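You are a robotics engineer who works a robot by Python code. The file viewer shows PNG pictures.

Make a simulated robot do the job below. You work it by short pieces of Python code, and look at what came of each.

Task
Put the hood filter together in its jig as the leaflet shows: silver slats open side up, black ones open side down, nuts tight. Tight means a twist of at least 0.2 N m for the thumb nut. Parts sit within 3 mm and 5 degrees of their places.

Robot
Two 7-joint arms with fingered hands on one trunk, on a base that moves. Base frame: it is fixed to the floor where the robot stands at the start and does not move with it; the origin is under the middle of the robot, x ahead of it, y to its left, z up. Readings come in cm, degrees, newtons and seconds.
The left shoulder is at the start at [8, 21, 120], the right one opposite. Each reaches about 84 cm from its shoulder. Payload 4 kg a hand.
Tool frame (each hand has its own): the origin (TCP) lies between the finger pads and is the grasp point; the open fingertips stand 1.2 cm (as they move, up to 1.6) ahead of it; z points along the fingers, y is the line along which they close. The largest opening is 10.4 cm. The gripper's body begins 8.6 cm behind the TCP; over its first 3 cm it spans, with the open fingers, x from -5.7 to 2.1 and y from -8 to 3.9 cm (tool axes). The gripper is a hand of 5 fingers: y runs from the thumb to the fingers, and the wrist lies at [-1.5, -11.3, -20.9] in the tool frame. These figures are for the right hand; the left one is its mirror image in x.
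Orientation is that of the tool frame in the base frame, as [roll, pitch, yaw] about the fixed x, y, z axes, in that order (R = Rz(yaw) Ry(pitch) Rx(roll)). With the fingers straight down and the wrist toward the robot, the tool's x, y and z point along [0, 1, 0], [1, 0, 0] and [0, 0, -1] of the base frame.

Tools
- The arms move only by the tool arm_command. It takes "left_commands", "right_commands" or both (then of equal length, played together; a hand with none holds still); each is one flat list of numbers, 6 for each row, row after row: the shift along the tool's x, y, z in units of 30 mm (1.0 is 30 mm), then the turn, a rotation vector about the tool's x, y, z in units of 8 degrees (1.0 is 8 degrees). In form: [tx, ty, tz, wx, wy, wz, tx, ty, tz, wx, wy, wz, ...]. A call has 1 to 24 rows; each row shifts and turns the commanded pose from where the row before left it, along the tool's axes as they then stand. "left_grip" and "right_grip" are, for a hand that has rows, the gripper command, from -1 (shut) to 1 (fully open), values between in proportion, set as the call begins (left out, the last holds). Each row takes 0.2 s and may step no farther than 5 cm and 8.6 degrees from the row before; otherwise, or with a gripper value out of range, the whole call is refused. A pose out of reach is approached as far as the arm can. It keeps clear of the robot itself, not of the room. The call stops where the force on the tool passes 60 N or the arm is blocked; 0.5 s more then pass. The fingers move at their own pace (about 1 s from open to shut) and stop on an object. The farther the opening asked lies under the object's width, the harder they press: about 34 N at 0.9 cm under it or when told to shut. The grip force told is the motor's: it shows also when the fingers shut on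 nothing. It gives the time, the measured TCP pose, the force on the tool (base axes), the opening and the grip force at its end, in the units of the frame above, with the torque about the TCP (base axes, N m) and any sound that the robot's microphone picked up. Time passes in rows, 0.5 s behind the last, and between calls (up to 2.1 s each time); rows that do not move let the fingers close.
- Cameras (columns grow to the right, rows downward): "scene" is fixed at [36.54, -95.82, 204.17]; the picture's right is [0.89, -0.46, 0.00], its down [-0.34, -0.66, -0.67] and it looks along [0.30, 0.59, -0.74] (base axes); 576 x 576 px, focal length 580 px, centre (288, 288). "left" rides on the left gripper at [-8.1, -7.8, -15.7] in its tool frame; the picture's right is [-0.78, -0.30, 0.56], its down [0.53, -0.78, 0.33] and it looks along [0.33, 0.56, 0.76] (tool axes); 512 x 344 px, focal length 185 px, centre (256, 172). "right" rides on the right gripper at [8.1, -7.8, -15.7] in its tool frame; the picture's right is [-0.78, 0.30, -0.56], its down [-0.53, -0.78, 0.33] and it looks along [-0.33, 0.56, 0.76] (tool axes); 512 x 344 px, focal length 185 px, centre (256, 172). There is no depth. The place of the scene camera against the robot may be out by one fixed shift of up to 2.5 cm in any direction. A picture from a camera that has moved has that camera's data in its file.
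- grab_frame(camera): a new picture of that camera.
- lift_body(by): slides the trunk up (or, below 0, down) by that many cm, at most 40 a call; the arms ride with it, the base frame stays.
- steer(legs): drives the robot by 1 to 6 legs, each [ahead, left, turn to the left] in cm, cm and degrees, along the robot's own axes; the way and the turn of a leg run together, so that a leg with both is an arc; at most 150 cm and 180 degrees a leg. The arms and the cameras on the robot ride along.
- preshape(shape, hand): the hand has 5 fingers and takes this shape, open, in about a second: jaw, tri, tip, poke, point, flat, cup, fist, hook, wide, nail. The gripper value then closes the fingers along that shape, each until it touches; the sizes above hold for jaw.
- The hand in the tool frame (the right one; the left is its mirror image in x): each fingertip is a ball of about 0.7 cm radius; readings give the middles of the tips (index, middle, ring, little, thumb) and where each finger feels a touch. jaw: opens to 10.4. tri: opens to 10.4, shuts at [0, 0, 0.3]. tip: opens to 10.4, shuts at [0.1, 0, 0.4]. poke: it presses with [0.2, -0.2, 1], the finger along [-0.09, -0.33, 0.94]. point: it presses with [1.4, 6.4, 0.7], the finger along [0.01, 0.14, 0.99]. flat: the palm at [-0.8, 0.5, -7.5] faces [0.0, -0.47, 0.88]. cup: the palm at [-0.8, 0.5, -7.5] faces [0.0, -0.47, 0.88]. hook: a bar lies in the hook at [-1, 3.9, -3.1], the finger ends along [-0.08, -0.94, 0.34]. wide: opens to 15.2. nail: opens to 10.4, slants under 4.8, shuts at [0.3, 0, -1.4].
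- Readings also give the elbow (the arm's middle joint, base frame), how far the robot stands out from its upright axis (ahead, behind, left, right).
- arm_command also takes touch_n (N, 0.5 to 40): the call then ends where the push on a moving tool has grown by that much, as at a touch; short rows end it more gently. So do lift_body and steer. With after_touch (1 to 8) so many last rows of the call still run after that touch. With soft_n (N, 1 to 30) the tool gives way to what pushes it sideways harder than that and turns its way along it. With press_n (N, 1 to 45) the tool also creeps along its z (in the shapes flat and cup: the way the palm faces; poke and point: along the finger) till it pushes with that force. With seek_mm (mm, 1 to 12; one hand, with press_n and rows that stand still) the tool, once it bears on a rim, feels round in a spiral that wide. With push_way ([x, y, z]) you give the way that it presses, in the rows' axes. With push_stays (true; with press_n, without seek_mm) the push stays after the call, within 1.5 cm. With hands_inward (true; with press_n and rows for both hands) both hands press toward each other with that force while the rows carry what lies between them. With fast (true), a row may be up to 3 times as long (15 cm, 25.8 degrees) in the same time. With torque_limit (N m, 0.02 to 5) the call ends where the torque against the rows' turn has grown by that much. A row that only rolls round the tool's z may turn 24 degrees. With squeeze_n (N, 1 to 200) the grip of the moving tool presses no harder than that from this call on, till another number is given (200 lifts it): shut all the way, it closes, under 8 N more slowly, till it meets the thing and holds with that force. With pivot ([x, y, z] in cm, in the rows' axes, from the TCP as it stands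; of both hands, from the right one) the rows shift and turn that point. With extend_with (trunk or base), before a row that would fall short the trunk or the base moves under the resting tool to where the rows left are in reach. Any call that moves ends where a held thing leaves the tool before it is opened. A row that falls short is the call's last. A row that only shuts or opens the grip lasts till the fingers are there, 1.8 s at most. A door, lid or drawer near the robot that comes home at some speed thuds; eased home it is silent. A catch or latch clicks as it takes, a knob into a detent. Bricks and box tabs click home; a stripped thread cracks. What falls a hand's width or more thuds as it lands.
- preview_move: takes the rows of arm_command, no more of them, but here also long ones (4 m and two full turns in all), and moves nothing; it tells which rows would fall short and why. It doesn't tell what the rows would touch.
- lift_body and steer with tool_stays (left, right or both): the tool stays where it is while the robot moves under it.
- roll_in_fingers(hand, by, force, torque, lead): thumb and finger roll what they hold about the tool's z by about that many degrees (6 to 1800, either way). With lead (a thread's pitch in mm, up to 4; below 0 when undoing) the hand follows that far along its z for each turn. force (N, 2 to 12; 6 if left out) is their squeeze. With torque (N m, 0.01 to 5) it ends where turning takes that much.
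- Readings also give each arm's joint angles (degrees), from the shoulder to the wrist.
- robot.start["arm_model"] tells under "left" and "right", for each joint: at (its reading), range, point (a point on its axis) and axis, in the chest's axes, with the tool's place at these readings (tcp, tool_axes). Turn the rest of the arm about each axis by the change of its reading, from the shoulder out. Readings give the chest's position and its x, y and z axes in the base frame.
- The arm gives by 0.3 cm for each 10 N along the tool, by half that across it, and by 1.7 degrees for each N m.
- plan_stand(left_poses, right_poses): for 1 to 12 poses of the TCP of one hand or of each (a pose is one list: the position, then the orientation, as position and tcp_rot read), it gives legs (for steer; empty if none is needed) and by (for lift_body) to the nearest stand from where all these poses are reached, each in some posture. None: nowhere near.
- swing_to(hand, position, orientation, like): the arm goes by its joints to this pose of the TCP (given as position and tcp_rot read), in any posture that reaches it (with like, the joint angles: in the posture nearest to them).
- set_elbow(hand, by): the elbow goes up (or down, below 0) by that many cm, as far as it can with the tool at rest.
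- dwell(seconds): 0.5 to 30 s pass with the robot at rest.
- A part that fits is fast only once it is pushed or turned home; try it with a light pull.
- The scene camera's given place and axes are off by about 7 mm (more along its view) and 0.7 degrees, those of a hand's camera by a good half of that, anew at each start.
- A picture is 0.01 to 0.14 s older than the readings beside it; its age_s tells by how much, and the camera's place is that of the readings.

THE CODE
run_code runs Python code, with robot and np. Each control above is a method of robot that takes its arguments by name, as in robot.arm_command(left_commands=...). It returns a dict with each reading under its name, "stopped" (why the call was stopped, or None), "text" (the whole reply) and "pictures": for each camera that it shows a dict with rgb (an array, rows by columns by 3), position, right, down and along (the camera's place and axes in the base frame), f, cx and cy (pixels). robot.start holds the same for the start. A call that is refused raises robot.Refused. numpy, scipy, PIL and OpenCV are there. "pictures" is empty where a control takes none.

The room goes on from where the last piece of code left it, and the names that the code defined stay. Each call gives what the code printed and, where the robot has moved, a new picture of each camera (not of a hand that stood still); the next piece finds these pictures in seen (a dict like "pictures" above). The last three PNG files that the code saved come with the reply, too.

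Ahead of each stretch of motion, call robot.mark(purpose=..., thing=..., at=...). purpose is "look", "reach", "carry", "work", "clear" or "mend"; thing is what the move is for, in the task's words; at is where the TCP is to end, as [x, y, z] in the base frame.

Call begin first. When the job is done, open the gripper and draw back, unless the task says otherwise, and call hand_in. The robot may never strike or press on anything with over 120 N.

Request:
begin()

```text
The code runs in /workdir/runs/start0.
t: 0.0
left_position: [45.82, 28.24, 115.02]
left_tcp_rot: [-180.0, 0.0, 90.0]
left_wrist_force: [0.0, 0.2, -0.5]
left_wrist_torque: [0.03, -0.01, 0.06]
left_grip_width: 10.37
left_gripper_force: 0.0
left_shape: jaw
left_fingertips: [[-0.53, 5.84, 0.35], [1.1, 5.9, 0.47], [2.78, 5.94, 0.05], [4.31, 5.69, -1.85], [0.04, -5.88, 0.18]]
left_joint angles: [52.5, 77.0, -36.5, 108.0, 62.0, -115.3, 29.7]
left_elbow: [24.54, 44.49, 111.84]
right_position: [47.59, -47.84, 115.6]
right_tcp_rot: [-179.9, -0.1, 89.9]
right_wrist_force: [-0.3, -0.6, -0.2]
right_wrist_torque: [0.01, 0.02, 0.01]
right_grip_width: 10.34
right_gripper_force: 0.0
right_shape: jaw
right_fingertips: [[0.61, 5.73, 0.33], [-1.08, 5.95, 0.34], [-2.8, 5.92, 0.01], [-4.34, 5.67, -1.92], [-0.01, -5.91, 0.23]]
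right_joint angles: [75.8, 85.1, -45.9, 81.0, 76.5, -95.2, -1.9]
right_elbow: [13.86, -50.12, 115.93]
trunk travel left (down, up): [-57.5, 26.5]
robot x, y, heading: [-0.17, -0.15, 0.1]
stands out: [55.1, 27.0, 52.2, 55.8]
chest position: [0.34, -0.08, 120.05]
chest axes: [[1.0, 0.0, -0.0023], [0.0, 1.0, 0.0005], [0.0023, -0.0005, 1.0]]
at 0 s; pictures: scene, right, left
```

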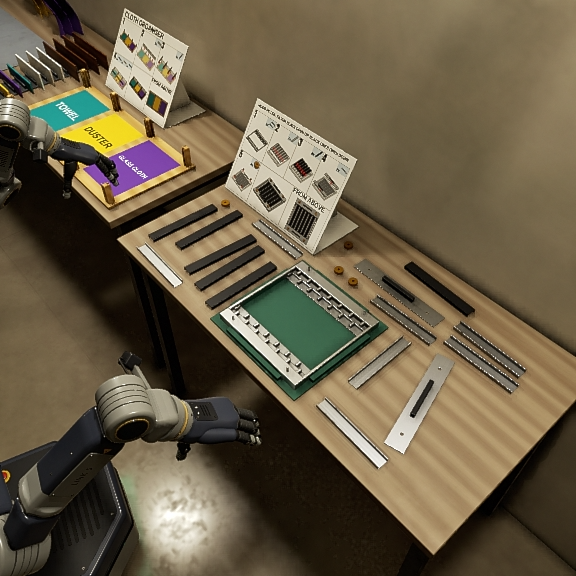

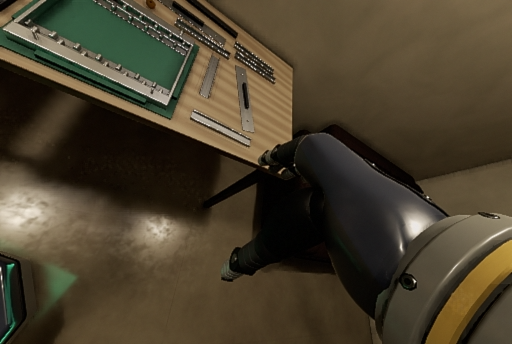

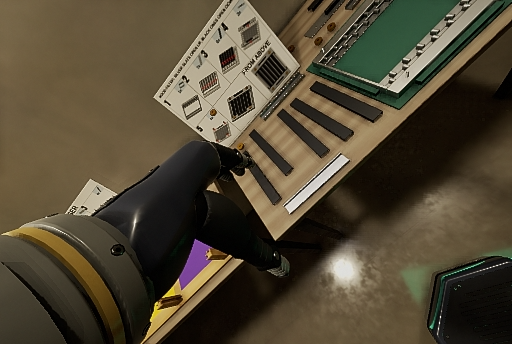

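```python
from PIL import Image
import numpy as np, cv2, os
print(robot.start.keys())
print({k:(v if k not in ('pictures','text','arm_model') else '...') for k,v in robot.start.items()})
P=robot.start['pictures']
for k,v in P.items():
    print(k,{a:b for a,b in v.items() if a!='rgb'})
def crop(pic,x0,y0,x1,y1,s,name):
    im=Image.fromarray(pic['rgb'] if isinstance(pic,dict) else pic).crop((x0,y0,x1,y1)).resize((int((x1-x0)*s),int((y1-y0)*s)),Image.LANCZOS)
    im.save(name)
crop(P['scene'],215,90,375,260,6,'a.png')
crop(P['scene'],120,180,560,480,3,'b.png')
crop(P['left'],140,0,320,160,6,'c.png')
print(robot.start['arm_model'])
```

```text
dict_keys(['stopped', 'text', 't', 'left_position', 'left_tcp_rot', 'left_wrist_force', 'left_wrist_torque', 'left_grip_width', 'left_gripper_force', 'left_shape', 'left_fingertips', 'left_joint angles', 'left_elbow', 'right_position', 'right_tcp_rot', 'right_wrist_force', 'right_wrist_torque', 'right_grip_width', 'right_gripper_force', 'right_shape', 'right_fingertips', 'right_joint angles', 'right_elbow', 'trunk travel left (down, up)', 'robot x, y, heading', 'stands out', 'chest position', 'chest axes', 'pictures', 'arm_model'])
{'stopped': None, 'text': '...', 't': 0.0, 'left_position': [45.82, 28.24, 115.02], 'left_tcp_rot': [-180.0, 0.0, 90.0], 'left_wrist_force': [0.0, 0.2, -0.5], 'left_wrist_torque': [0.03, -0.01, 0.06], 'left_grip_width': 10.37, 'left_gripper_force': 0.0, 'left_shape': 'jaw', 'left_fingertips': [[-0.53, 5.84, 0.35], [1.1, 5.9, 0.47], [2.78, 5.94, 0.05], [4.31, 5.69, -1.85], [0.04, -5.88, 0.18]], 'left_joint angles': [52.5, 77.0, -36.5, 108.0, 62.0, -115.3, 29.7], 'left_elbow': [24.54, 44.49, 111.84], 'right_position': [47.59, -47.84, 115.6], 'right_tcp_rot': [-179.9, -0.1, 89.9], 'right_wrist_force': [-0.3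, -0.6, -0.2], 'right_wrist_torque': [0.01, 0.02, 0.01], 'right_grip_width': 10.34, 'right_gripper_force': 0.0, 'right_shape': 'jaw', 'right_fingertips': [[0.61, 5.73, 0.33], [-1.08, 5.95, 0.34], [-2.8, 5.92, 0.01], [-4.34, 5.67, -1.92], [-0.01, -5.91, 0.23]], 'right_joint angles': [75.8, 85.1, -45.9, 81.0, 76.5, -95.2, -1.9], 'right_elbow': [13.86, -50.12, 115.93], 'trunk travel left (down, up)': [-57.5, 26.5], 'robot x, y, heading': [-0.17, -0.15, 0.1], 'stands out': [55.1, 27.0, 52.2, 55.8], 'chest position': [0.34, -0.08, 120.05], 'chest axes': [[1.0, 0.0, -0.0023], [0.0, 1.0, 0.0005], [0.0023, -0.0005, 1.0]], 'pictures': '...', 'arm_model': '...'}
scene {'position': array([ 36.54, -95.82, 204.17]), 'right': array([ 0.8895, -0.457 ,  0.    ]), 'down': array([-0.3405, -0.6627, -0.667 ]), 'along': array([ 0.3048,  0.5933, -0.745 ]), 'f': 580.3, 'cx': 288.0, 'cy': 288.0, 'age_s': 0.024}
right {'position': array([ 39.79, -39.69, 131.24]), 'right': array([ 0.297 , -0.7756,  0.5569]), 'down': array([-0.7774, -0.5352, -0.3306]), 'along': array([ 0.5544, -0.3347, -0.7619]), 'f': 185.3, 'cx': 256.0, 'cy': 172.0, 'age_s': 0.051}
left {'position': array([ 37.96,  20.12, 130.91]), 'right': array([-0.2976, -0.7754, -0.5569]), 'down': array([-0.7778,  0.5352, -0.3295]), 'along': array([ 0.5537,  0.3351, -0.7623]), 'f': 185.3, 'cx': 256.0, 'cy': 172.0, 'age_s': 0.038}
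{'left': {'at': [52.48, 77.02, -36.47, 108.05, 62.0, -115.34, 29.72], 'range': [[-107.0, 107.0], [-66.0, 124.0], [-147.0, 147.0], [2.0, 147.0], [-164.0, 164.0], [-115.0, 115.0], [-172.0, 172.0]], 'point': [[7.71, 21.06, 7.02], [7.73, 21.06, 0.02], [13.07, 28.01, -2.0], [24.39, 44.68, -8.26], [26.42, 39.05, -0.49], [33.91, 29.93, 16.15], [38.14, 29.92, 10.57]], 'axis': [[-0.0023, 0.0005, 1.0], [0.7931, -0.609, 0.0021], [-0.594, -0.7728, 0.2236], [0.5578, -0.5959, -0.5777], [-0.3671, 0.4471, -0.8157], [-0.3953, -0.8688, -0.2983], [-0.6039, 0.0011, 0.7971]], 'slides': [False, False, False, False, False, False, False], 'tcp': [45.31, 28.4, -4.74], 'tool_axes': [[0.0002, 1.0, -0.0013], [1.0, -0.0002, 0.0026], [0.0026, -0.0013, -1.0]]}, 'right': {'at': [75.8, 85.12, -45.92, 80.99, 76.53, -95.15, -1.88], 'range': [[-107.0, 107.0], [-66.0, 124.0], [-147.0, 147.0], [2.0, 147.0], [-164.0, 164.0], [-115.0, 115.0], [-172.0, 172.0]], 'point': [[7.71, -20.94, 7.04], [7.73, -20.94, 0.04], [9.93, -29.64, -0.72], [13.65, -50.16, -3.88], [20.48, -48.54, 2.97], [35.55, -49.23, 16.7], [39.78, -49.23, 11.12]], 'axis': [[0.0023, -0.0005, -1.0], [-0.9694, -0.2453, -0.0021], [0.2446, -0.966, -0.0841], [-0.6611, -0.2296, 0.7143], [0.7389, -0.0337, 0.673], [-0.0271, -0.9994, -0.0203], [0.6042, -0.0002, -0.7968]], 'slides': [False, False, False, False, False, False, False], 'tcp': [46.97, -47.73, -4.19], 'tool_axes': [[0.0008, 1.0, 0.0004], [1.0, -0.0008, 0.003], [0.003, 0.0004, -1.0]]}}
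at 0 s; pictures: a.png, b.png, c.png
```

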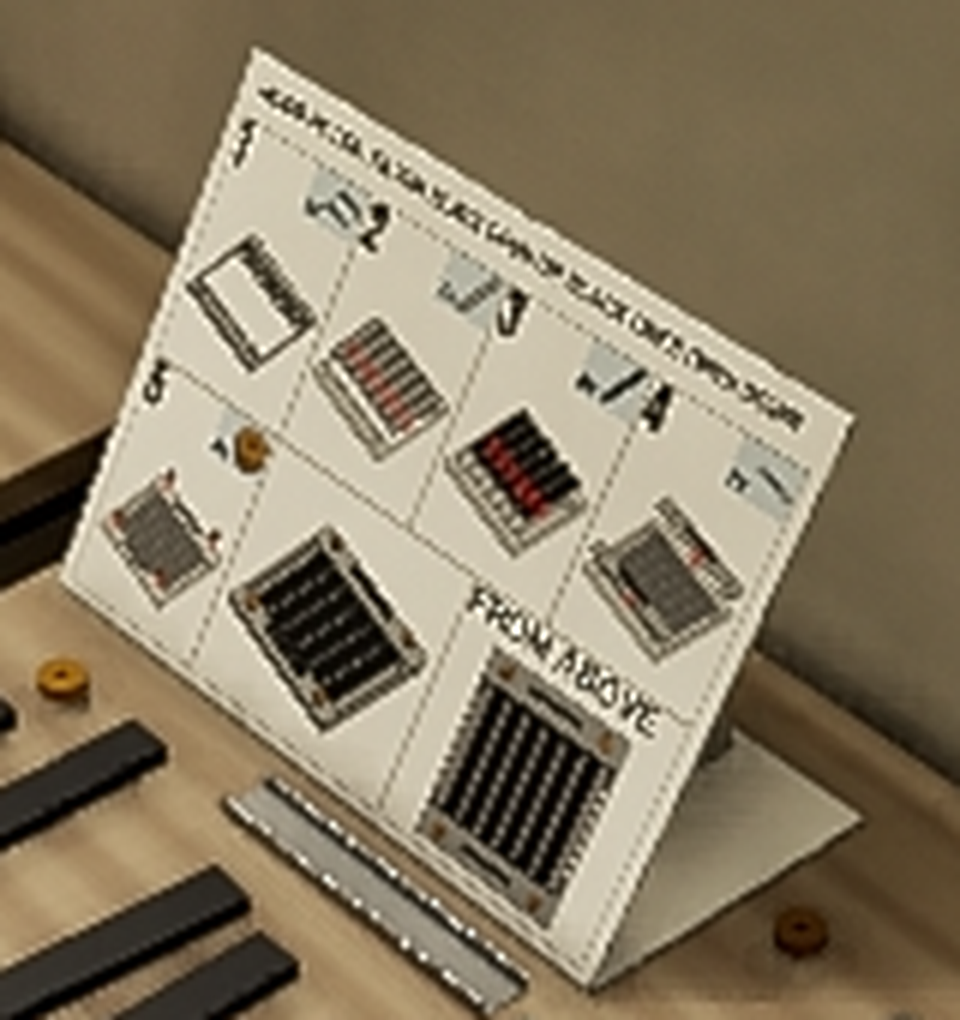

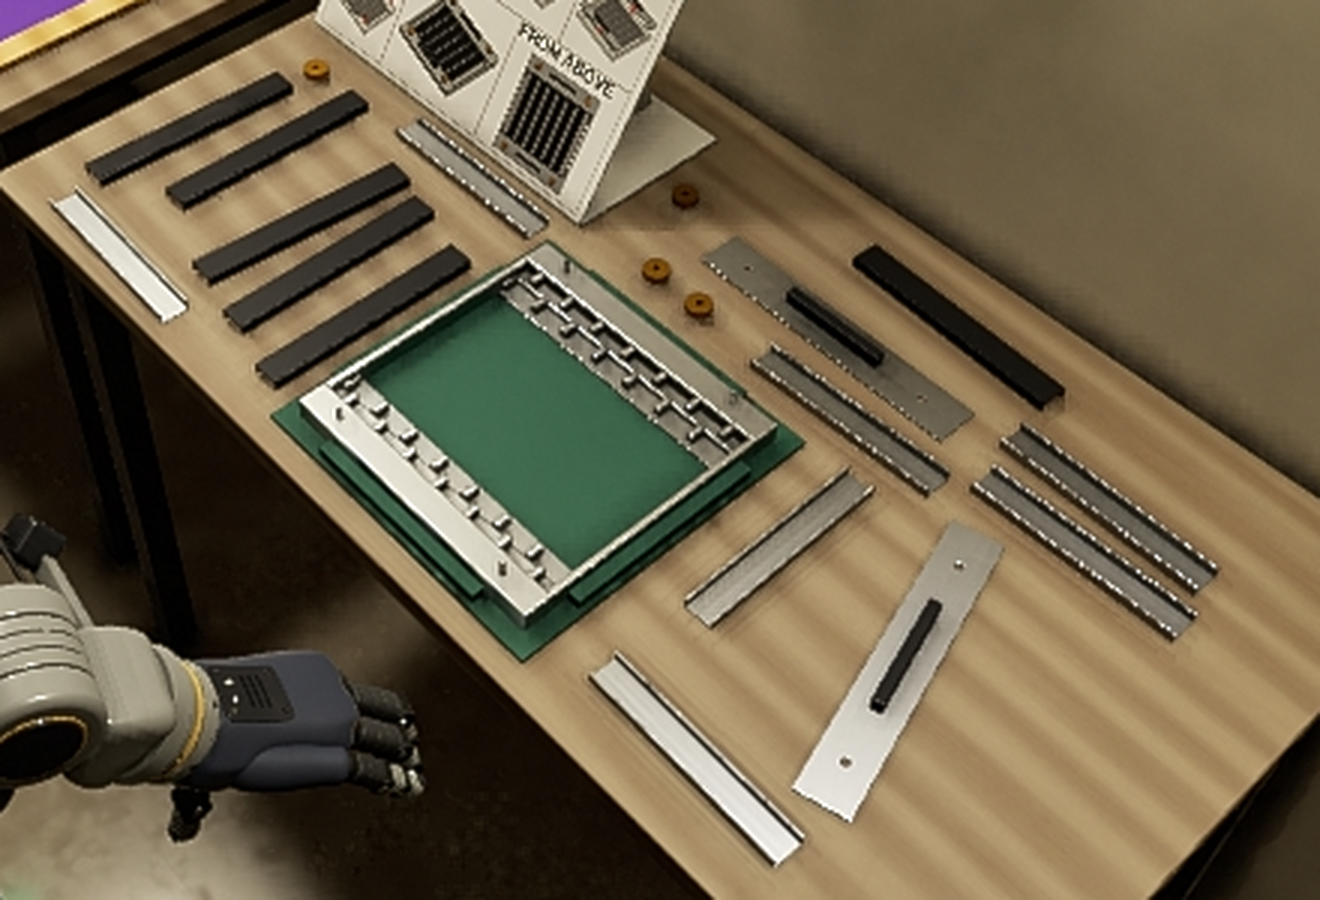

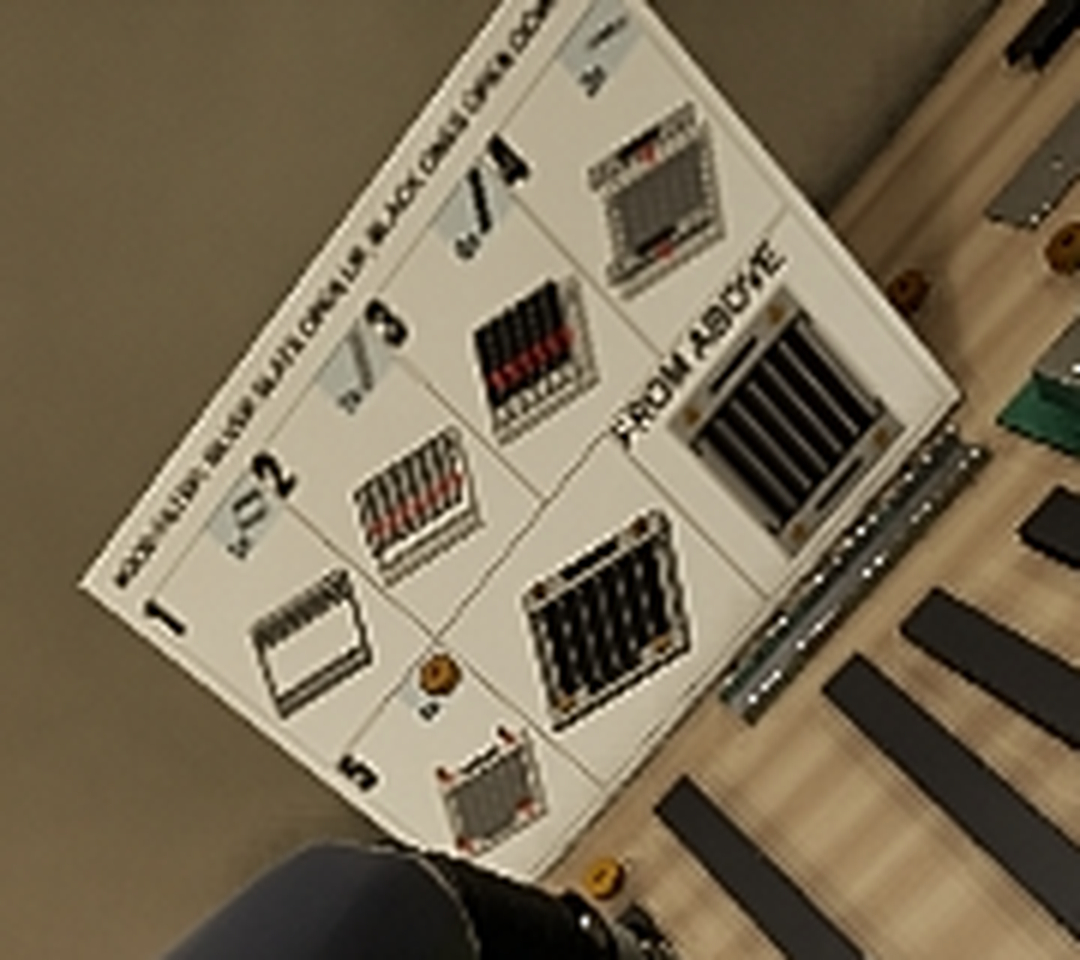

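```python
from PIL import ImageDraw
def cropg(pic,x0,y0,x1,y1,s,name,step=10):
    rgb=pic['rgb'] if isinstance(pic,dict) else pic
    im=Image.fromarray(rgb).crop((x0,y0,x1,y1)).resize((int((x1-x0)*s),int((y1-y0)*s)),Image.BICUBIC)
    d=ImageDraw.Draw(im)
    for x in range((x0//step+1)*step,x1,step):
        d.line([((x-x0)*s,0),((x-x0)*s,8)],fill=(0,255,255)); d.text(((x-x0)*s+2,8),str(x),fill=(0,255,255))
    for y in range((y0//step+1)*step,y1,step):
        d.line([(0,(y-y0)*s),(8,(y-y0)*s)],fill=(0,255,255)); d.text((10,(y-y0)*s-5),str(y),fill=(0,255,255))
    im.save(name)
cropg(P['scene'],200,250,400,410,6,'a.png')
cropg(P['right'],0,0,210,130,6,'b.png')
cropg(P['left'],290,0,510,130,6,'c.png')
```

```text
at 0 s; pictures: a.png, b.png, c.png
```

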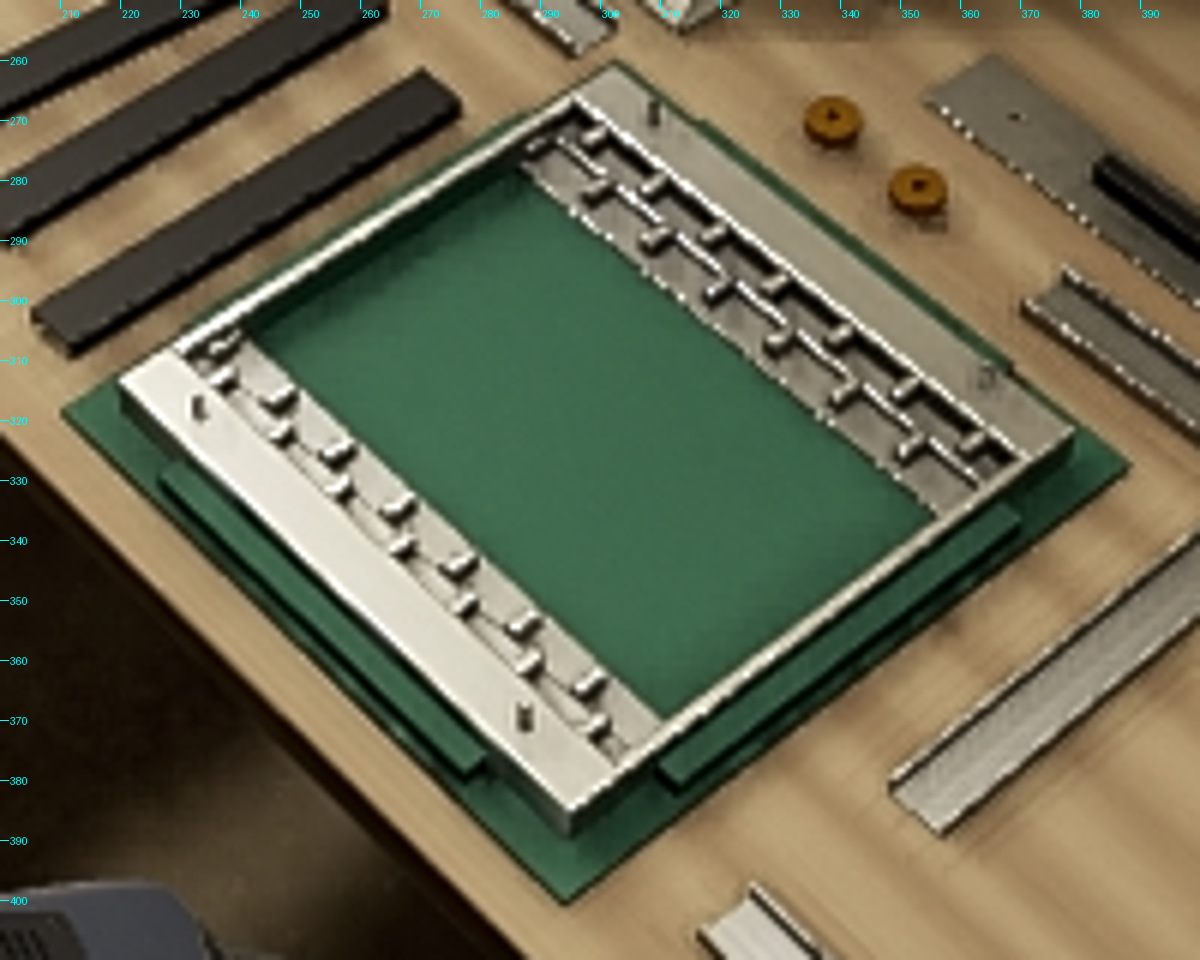

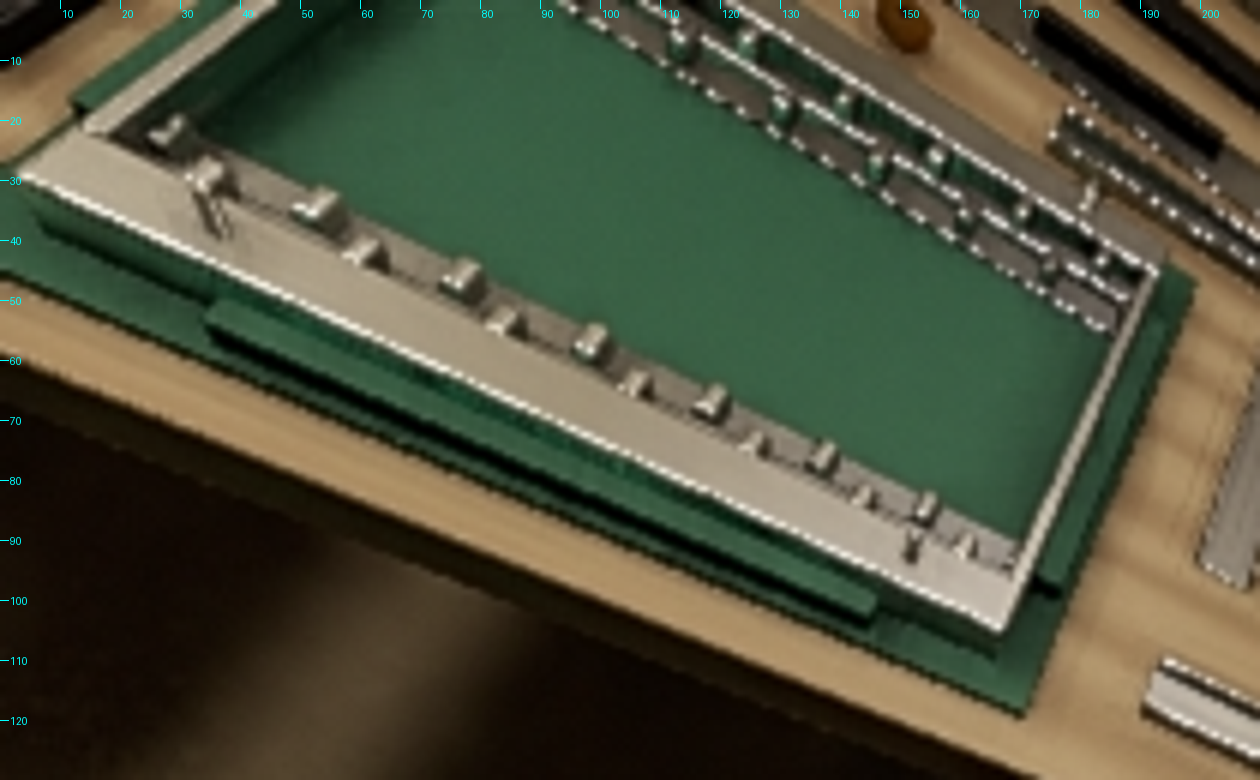

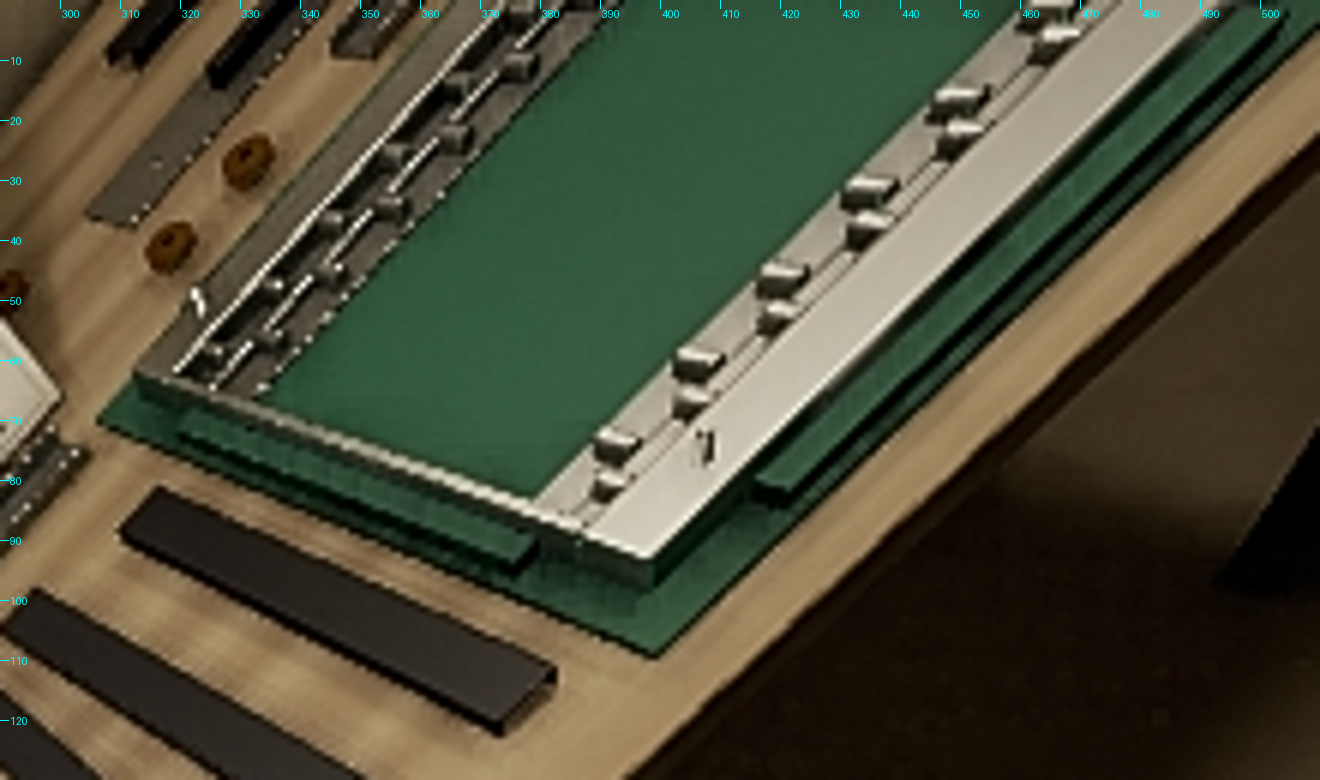

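```python
def ray(pic,u,v):
    d=pic['along']+pic['right']*(u-pic['cx'])/pic['f']+pic['down']*(v-pic['cy'])/pic['f']
    return np.array(pic['position'],float),d/np.linalg.norm(d)
def proj(pic,p):
    q=np.asarray(p,float)-pic['position']
    z=q@pic['along']
    return np.stack([pic['cx']+pic['f']*(q@pic['right'])/z,pic['cy']+pic['f']*(q@pic['down'])/z],-1)
def tri(obs):
    A=np.zeros((3,3));b=np.zeros(3)
    for pic,u,v in obs:
        o,d=ray(pic,u,v);M=np.eye(3)-np.outer(d,d);A+=M;b+=M@o
    p=np.linalg.solve(A,b)
    return p,[np.round(proj(pic,p)-[u,v],1) for pic,u,v in obs]
def onz(pic,u,v,z):
    o,d=ray(pic,u,v);return o+d*(z-o[2])/d[2]
S,R_,L_=P['scene'],P['right'],P['left']
s=lambda X,Y:(S,200+X/6,250+Y/6)
r=lambda X,Y:(R_,X/6,Y/6)
l=lambda X,Y:(L_,290+X/6,Y/6)
pts={'frame NL':[s(118,379),r(17,176),l(648,559)],
'frame NR':[s(570,810),r(1003,631)],
'frame FL':[s(613,66),l(135,370)],
'frame FR':[s(1075,430),r(1168,255)],
'jig NL':[s(61,411),l(655,657)],
'jig NR':[s(566,903),r(1024,714)],
'jig FL':[s(617,58),l(97,420)],
'jig FR':[s(1130,465),r(1195,285)],
'studNL top':[s(198,398),r(201,197),l(709,434)],
'nut1':[s(833,116),l(168,241)],
'nut2':[s(918,186),l(246,155)],
}
for k,o in pts.items():
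    p,e=tri(o);print(k,np.round(p,2),e)
    if len(o)==3: print('   hands only',tri(o[1:]))
```

```text
frame NL [65.43 -0.64 86.55] [array([ 0.8, -4.2]), array([2.8, 5.4]), array([1.7, 0.1])]
   hands only (array([65.5687074 , -0.23508066, 87.13554979]), [array([-0.6,  0.7]), array([-0.5, -0.6])])
frame NR [ 72.66 -29.36  86.81] [array([ 0.4, -4.7]), array([1.2, 4.4])]
frame FL [93.91  6.48 85.73] [array([ 0.8, -2. ]), array([1.6, 0.9])]
frame FR [100.55 -22.44  87.02] [array([-0.8, -3.9]), array([1.3, 3.6])]
jig NL [63.09  0.51 83.33] [array([ 1.5, -1.7]), array([2.2, 1.5])]
jig NR [ 71.46 -31.59  84.05] [array([ 0.8, -4.8]), array([0.9, 4.3])]
jig FL [95.52  8.94 83.4 ] [array([ 0.8, -2.2]), array([1.7, 0.9])]
jig FR [102.84 -23.73  84.93] [array([-0.8, -4.4]), array([1.3, 3.9])]
studNL top [67.66 -4.29 88.02] [array([ 0.4, -4.3]), array([3.1, 5.6]), array([1.5, 0. ])]
   hands only (array([67.69580996, -3.83149669, 88.66437676]), [array([-0.6,  0.8]), array([-0.6, -0.8])])
nut1 [1.025e+02 1.000e-01 8.431e+01] [array([ 0.9, -2.6]), array([1.9, 1.1])]
nut2 [103.78  -5.61  84.29] [array([ 1. , -2.6]), array([2. , 1.1])]
at 0 s; pictures: none, as the robot has not moved
```

```python
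from scipy.optimize import least_squares
from scipy.spatial.transform import Rotation as Rot
def adj(pic,dp,dr):
    q=dict(pic);Rm=Rot.from_rotvec(np.radians(dr)).as_matrix()
    q['position']=np.array(pic['position'])+dp
    for k in('right','down','along'):q[k]=Rm@np.array(pic[k])
    return q
names=list(pts)
x0=np.concatenate([np.zeros(18),[84,86.5]]+[tri(pts[k])[0] for k in names])
def cams(x): return {id(S):adj(S,x[0:3],x[3:6]),id(R_):adj(R_,x[6:9],x[9:12]),id(L_):adj(L_,x[12:15],x[15:18])}
def res(x):
    c=cams(x);o=[x[0:3]/1.5,x[3:6]/0.5,x[6:9]/0.25,x[9:12]/0.25,x[12:15]/0.25,x[15:18]/0.25]
    for i,k in enumerate(names):
        p=x[20+3*i:23+3*i]
        for pic,u,v in pts[k]: o.append((proj(c[id(pic)],p)-[u,v])/0.4)
        if k.startswith('jig'):o.append([(p[2]-x[18])/0.03])
        if k.startswith('frame'):o.append([(p[2]-x[19])/0.03])
    return np.concatenate(o)
so=least_squares(res,x0);x=so.x
np.set_printoptions(suppress=True,precision=2,linewidth=150)
print(so.cost,x[:20])
for i,k in enumerate(names):print(k,x[20+3*i:23+3*i])
Sadj=(x[0:3].copy(),x[3:6].copy())
def top(pic,z,xr,yr,sc=10,name=None,grid=5):
    # image: up = +x, left = +y
    H=int((xr[1]-xr[0])*sc);W=int((yr[1]-yr[0])*sc)
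    X=xr[1]-(np.arange(H)+.5)/sc;Y=yr[1]-(np.arange(W)+.5)/sc
    G=np.stack(list(np.meshgrid(X,Y,indexing='ij'))+[np.full((H,W),z)],-1)
    uv=proj(pic,G)-0.5
    bad=((G-pic['position'])@pic['along'])<=0
    uv[bad]=-100
    out=cv2.remap(pic['rgb'],uv[...,0].astype('f4'),uv[...,1].astype('f4'),cv2.INTER_CUBIC)
    im=Image.fromarray(out)
    if grid:
        d=ImageDraw.Draw(im)
        for xx in np.arange(np.ceil(xr[0]/grid)*grid,xr[1],grid):
            d.text((2,(xr[1]-xx)*sc-5),'%g'%xx,fill=(0,255,255))
            for yy in np.arange(np.ceil(yr[0]/grid)*grid,yr[1],grid):
                a,b=(yr[1]-yy)*sc,(xr[1]-xx)*sc
                d.line([(a-2,b),(a+2,b)],fill=(0,255,255));d.line([(a,b-2),(a,b+2)],fill=(0,255,255))
        for yy in np.arange(np.ceil(yr[0]/grid)*grid,yr[1],grid):
            d.text(((yr[1]-yy)*sc-6,2),'%g'%yy,fill=(0,255,255))
    if name: im.save(name)
    return im
S0=adj(S,*Sadj)
top(S0,x[18],(45,140),(-80,55),10,'a.png')
```

```text
4.720620894002877 [ 1.06  1.44  0.32  0.04 -0.15  0.31 -0.08 -0.07 -0.1   0.    0.11 -0.02  0.05  0.03  0.09  0.04 -0.13 -0.03 84.73 87.03]
frame NL [65.6  -0.26 87.03]
frame NR [ 73.1  -28.63  87.03]
frame FL [93.72  6.97 87.03]
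frame FR [101.25 -21.51  87.03]
jig NL [63.18  1.12 84.72]
jig NR [ 71.68 -31.01  84.73]
jig FL [95.3   9.4  84.72]
jig FR [103.67 -22.7   84.73]
studNL top [67.77 -3.87 88.56]
nut1 [102.25   0.68  85.6 ]
nut2 [103.53  -4.97  85.57]
at 0 s; pictures: a.png
```

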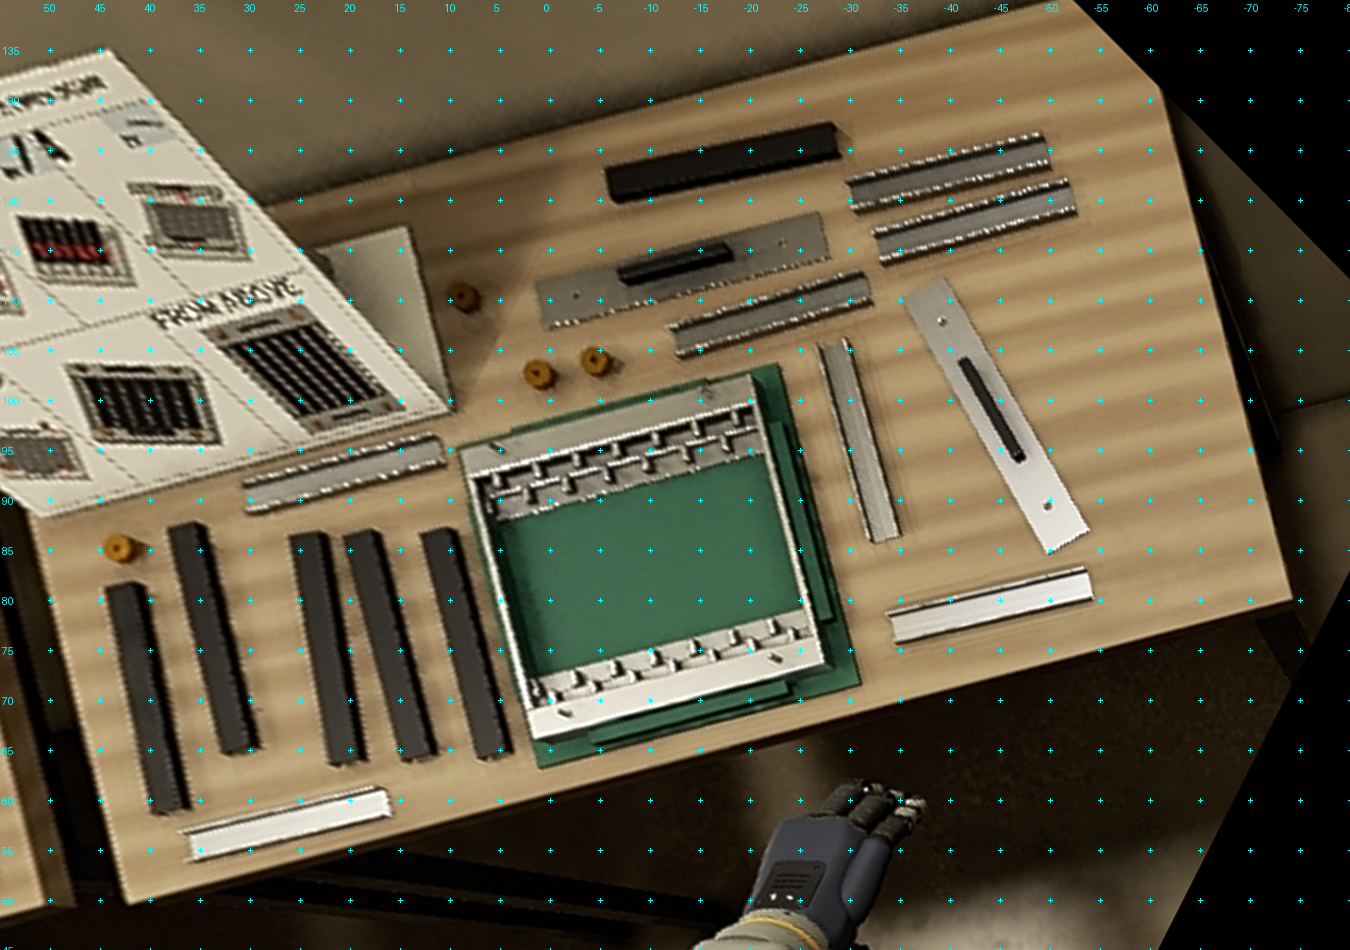

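```python
AM=robot.start['arm_model']
def fk(side,q,full=False):
    m=AM[side];R=np.eye(3);t=np.zeros(3);pp=[];ax=[]
    for i in range(7):
        a=np.array(m['axis'][i]);a=a/np.linalg.norm(a);p=np.array(m['point'][i])
        pp.append(R@p+t);ax.append(R@a)
        Ri=Rot.from_rotvec(a*np.radians(q[i]-m['at'][i])).as_matrix()
        t=R@(p-Ri@p)+t;R=R@Ri
    tcp=R@np.array(m['tcp'])+t;Rt=R@np.array(m['tool_axes']).T
    return (tcp,Rt,np.array(pp),np.array(ax)) if full else (tcp,Rt)
for sd in('left','right'):
    tcp,Rt,pp,ax=fk(sd,AM[sd]['at'],True)
    print(sd,np.linalg.norm(pp[3]-pp[1]),np.linalg.norm(pp[5]-pp[3]),np.linalg.norm(tcp-pp[5]),Rt.T@(pp[5]-tcp),Rt.T@ax[6])
TH=np.radians(14.68);JO=np.array([83.42,-10.86,0])
JR=Rot.from_euler('z',TH).as_matrix()
def J2B(p): return np.asarray(p,float)@JR.T+JO
def B2J(p): return (np.asarray(p,float)-JO)@JR
def jpic(pic):
    q=dict(pic);q['position']=B2J(pic['position'])
    for k in('right','down','along'):q[k]=np.array(pic[k])@JR
    return q
top(jpic(S0),84.6,(-25,45),(-62,64),11,'a.png')
cropg(S,340,240,540,410,6,'b.png')
cropg(R_,150,0,300,150,7,'c.png')
```

```text
left 30.06689874263723 30.067274568873046 23.8472849607665 [  1.5  -11.35 -20.92] [-0.  -0.6 -0.8]
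right 30.07027103303194 30.06678067236331 23.854947076025972 [ -1.5  -11.36 -20.92] [-0.   0.6  0.8]
at 0 s; pictures: a.png, b.png, c.png
```

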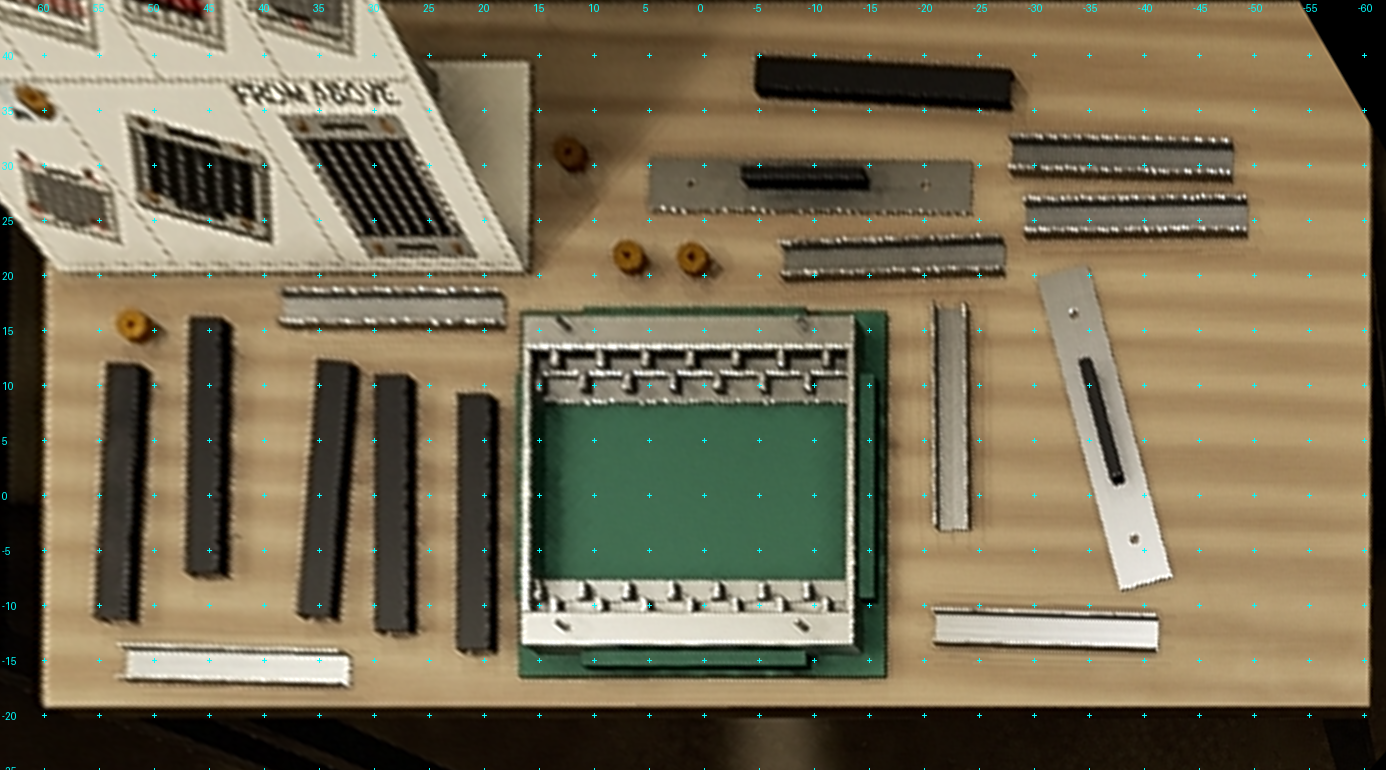

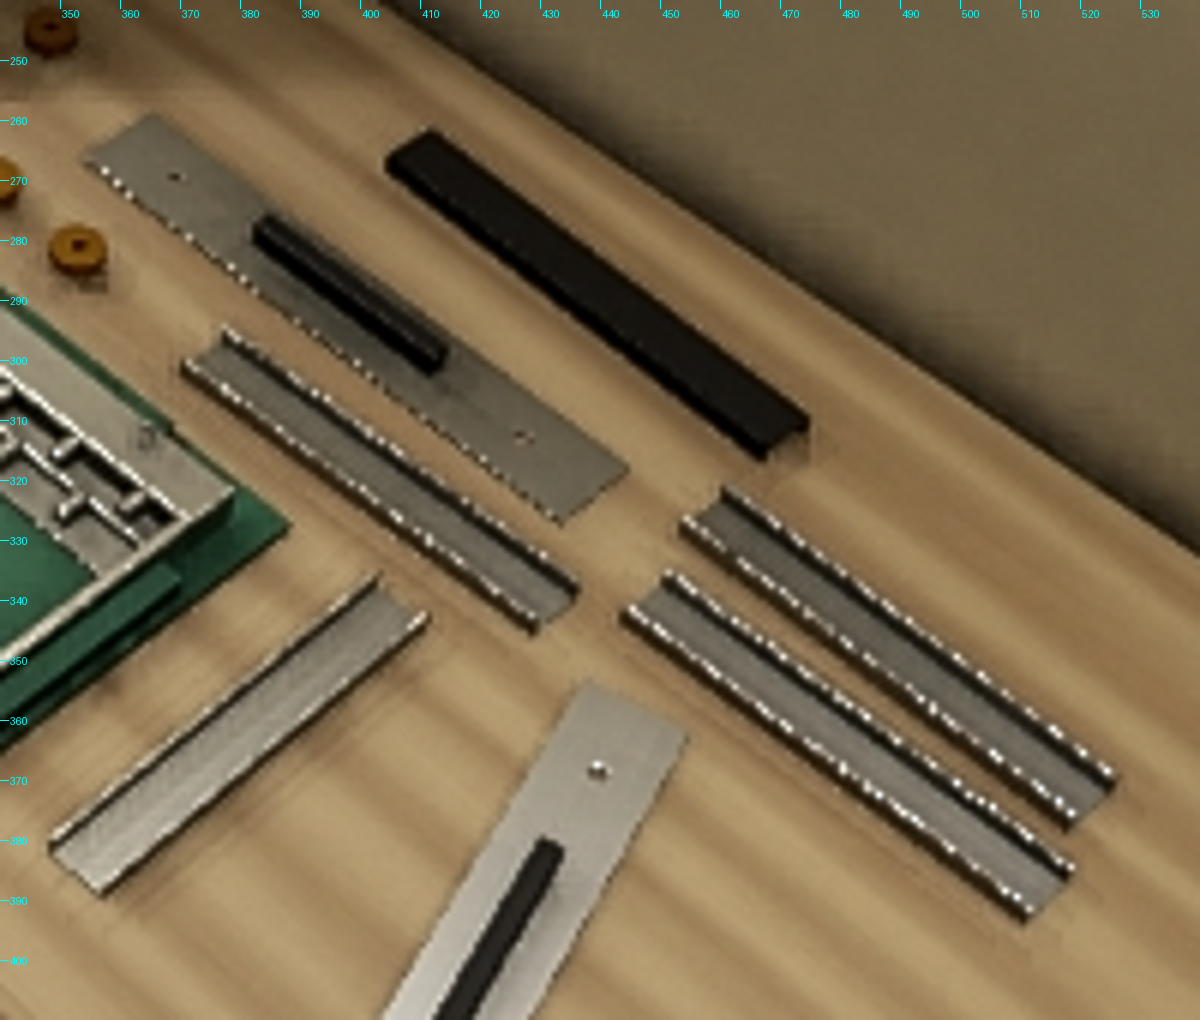

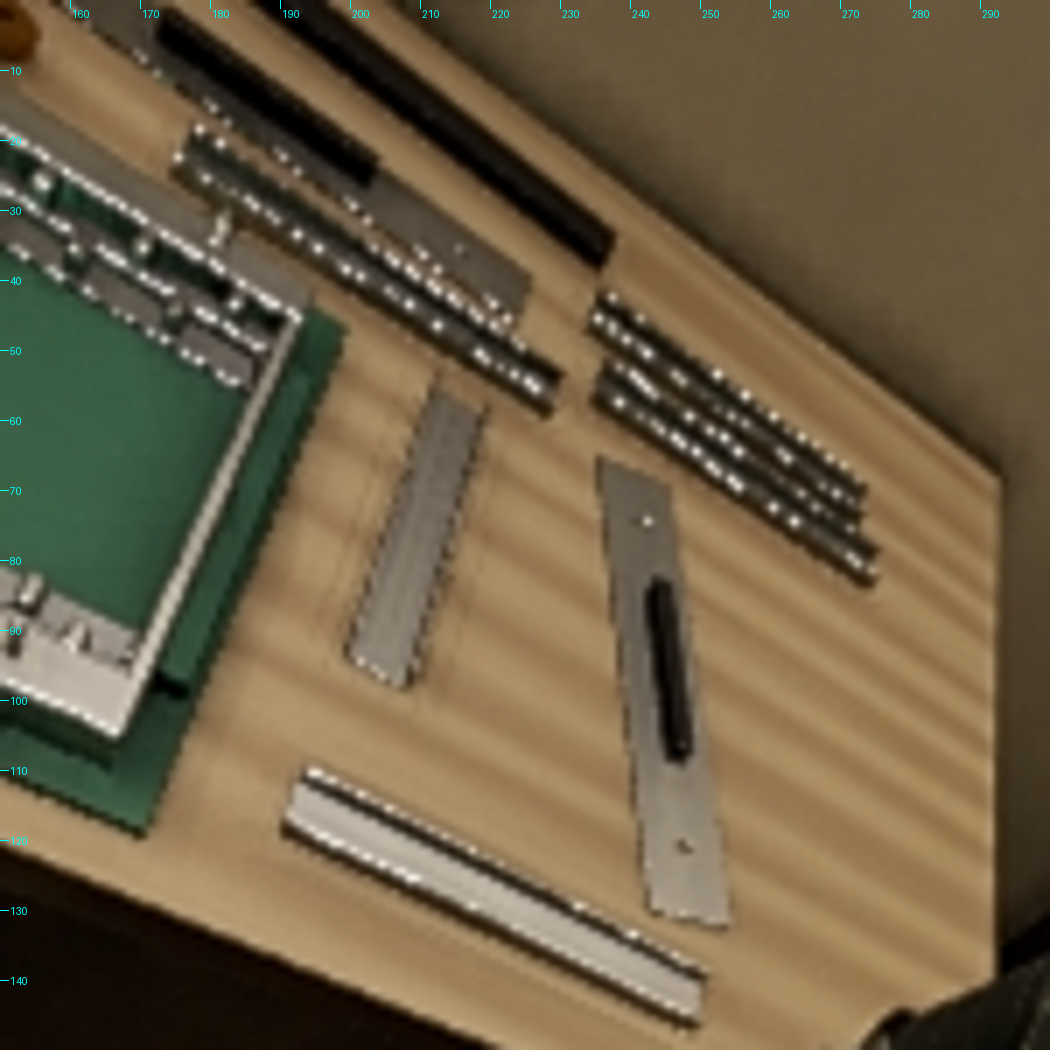

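```python
def Rtool(phi):
    # fingers down, tool y at angle phi (deg) from +u of the jig frame
    c,s_=np.cos(np.radians(phi)),np.sin(np.radians(phi))
    y=np.array([c,s_,0]);z=np.array([0,0,-1.]);return np.stack([np.cross(y,z),y,z],1)
def ik(side,p,Rt,q0,it=60,center=0.02):
    q=np.array(q0,float);rg=np.array(AM[side]['range']);mid=rg.mean(1);hw=(rg[:,1]-rg[:,0])/2
    for i in range(it):
        t,R,pp,ax=fk(side,q,True)
        e=np.concatenate([p-t,20*Rot.from_matrix(Rt@R.T).as_rotvec()])
        J=np.concatenate([np.cross(ax,t-pp).T,20*ax.T])
        Ji=J.T@np.linalg.inv(J@J.T+0.5*np.eye(6))
        g=-((q-mid)/hw)**5*center*10
        dq=Ji@e+(np.eye(7)-np.linalg.pinv(J)@J)@g
        dq=np.degrees(dq);m=np.abs(dq).max()
        if m>15:dq*=15/m
        q=np.clip(q+dq,rg[:,0],rg[:,1])
    t,R,pp,ax=fk(side,q,True)
    err=np.linalg.norm(np.concatenate([p-t,20*Rot.from_matrix(Rt@R.T).as_rotvec()]))
    return q,err,np.minimum(q-rg[:,0],rg[:,1]-q).min(),pp[3]
poses={'right':{'S7':(-12.2,-31,84.8,0),'S4':(6.9,-22.5,84.8,90),'S3':(21.3,-17.3,84.8,0),'S5':(25,-39.3,84.8,0),'S6':(30.4,-38.2,84.8,0),'B6':(37.2,-16.7,84.8,0),
 'pl-12':(0,-12,86,90),'pl8':(0,8,86,90),'T2':(6,-36.5,86,102),'T1':(28,-9.8,86,0),'Tn':(-13,0,89,0),'Tf':(13,0,89,0),'N2':(21,0.6,85,30),'nNR':(-13,-10.7,89,45),'nFR':(13,-10.7,89,45)},
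 'left':{'S1':(-15.6,42.3,84.8,0),'S2':(16.8,28,84.8,0),'B1':(-3,52.5,84.8,-90),'B5':(-3,20.3,84.8,-90),'pl12':(0,12,86,-90),'pl-6':(0,-6,86,-90),'N4':(15,51.7,85,-30),'N3':(30.7,12,85,0),'nNL':(-13,10.7,89,-45),'nFL':(13,10.7,89,-45)}}
for ub,zs in[(-54,120),(-48,120),(-48,130),(-42,120),(-42,110),(-38,120)]:
    print('stand',ub,zs)
    for sd in poses:
        out=[]
        for k,(u,v,z,ph) in poses[sd].items():
            q,err,mg,el=ik(sd,np.array([u-ub,v,z-zs]),Rtool(ph),AM[sd]['at'])
            out.append('%s:%s'%(k,('%.0f(e%.0f)'%(mg,el[2]+zs) if err<0.1 else 'X%.1f'%err)))
        print('  ',sd,' '.join(out))
print(B2J([-0.17,-0.15,0]))
cropg(S,0,340,280,576,4,'a.png',20)
```

```text
stand -54 120
   right S7:13(e106) S4:21(e108) S3:21(e109) S5:X25.8 S6:X35.9 B6:X39.4 pl-12:37(e105) pl8:47(e105) T2:X18.4 T1:X22.8 Tn:22(e109) Tf:48(e108) N2:X15.5 nNR:31(e100) nFR:46(e107)
   left S1:25(e90) S2:41(e104) B1:X19.2 B5:33(e104) pl12:36(e105) pl-6:45(e104) N4:X22.1 N3:X17.0 nNL:31(e98) nFL:46(e106)
stand -48 120
   right S7:13(e118) S4:31(e106) S3:50(e105) S5:10(e110) S6:X9.7 B6:X30.6 pl-12:39(e104) pl8:49(e103) T2:15(e110) T1:11(e111) Tn:16(e110) Tf:42(e107) N2:33(e107) nNR:19(e103) nFR:53(e105)
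   left S1:19(e90) S2:55(e101) B1:7(e111) B5:35(e103) pl12:38(e103) pl-6:46(e103) N4:X12.8 N3:X3.1 nNL:19(e101) nFL:51(e104)
stand -48 130
   right S7:9(e121) S4:34(e112) S3:34(e112) S5:X13.4 S6:X31.3 B6:X35.3 pl-12:43(e109) pl8:55(e109) T2:X7.9 T1:X16.5 Tn:28(e101) Tf:53(e111) N2:9(e115) nNR:22(e114) nFR:56(e110)
   left S1:37(e100) S2:49(e108) B1:X15.8 B5:37(e108) pl12:42(e108) pl-6:54(e109) N4:X17.4 N3:X14.8 nNL:22(e113) nFL:56(e110)
stand -42 120
   right S7:7(e123) S4:33(e105) S3:52(e102) S5:43(e105) S6:19(e108) B6:X9.7 pl-12:40(e102) pl8:49(e102) T2:19(e110) T1:45(e106) Tn:9(e112) Tf:35(e107) N2:56(e104) nNR:9(e110) nFR:51(e103)
   left S1:13(e90) S2:49(e98) B1:13(e110) B5:36(e103) pl12:39(e102) pl-6:47(e101) N4:29(e106) N3:33(e106) nNL:9(e110) nFL:48(e102)
stand -42 110
   right S7:X1.7 S4:29(e101) S3:44(e99) S5:50(e99) S6:29(e102) B6:X4.6 pl-12:37(e99) pl8:45(e99) T2:13(e105) T1:47(e102) Tn:15(e117) Tf:31(e107) N2:50(e100) nNR:2(e103) nFR:45(e101)
   left S1:X2.1 S2:41(e96) B1:8(e106) B5:33(e99) pl12:37(e99) pl-6:43(e98) N4:35(e100) N3:41(e100) nNL:2(e103) nFL:43(e100)
stand -38 120
   right S7:X1.1 S4:34(e104) S3:48(e101) S5:56(e103) S6:40(e105) B6:21(e109) pl-12:41(e102) pl8:49(e101) T2:21(e109) T1:52(e105) Tn:7(e114) Tf:31(e107) N2:56(e103) nNR:2(e113) nFR:49(e102)
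   left S1:8(e90) S2:45(e96) B1:14(e110) B5:27(e103) pl12:39(e101) pl-6:46(e100) N4:40(e103) N3:50(e104) nNL:2(e113) nFL:46(e101)
[-78.15  31.54   0.  ]
at 0 s; pictures: a.png
```

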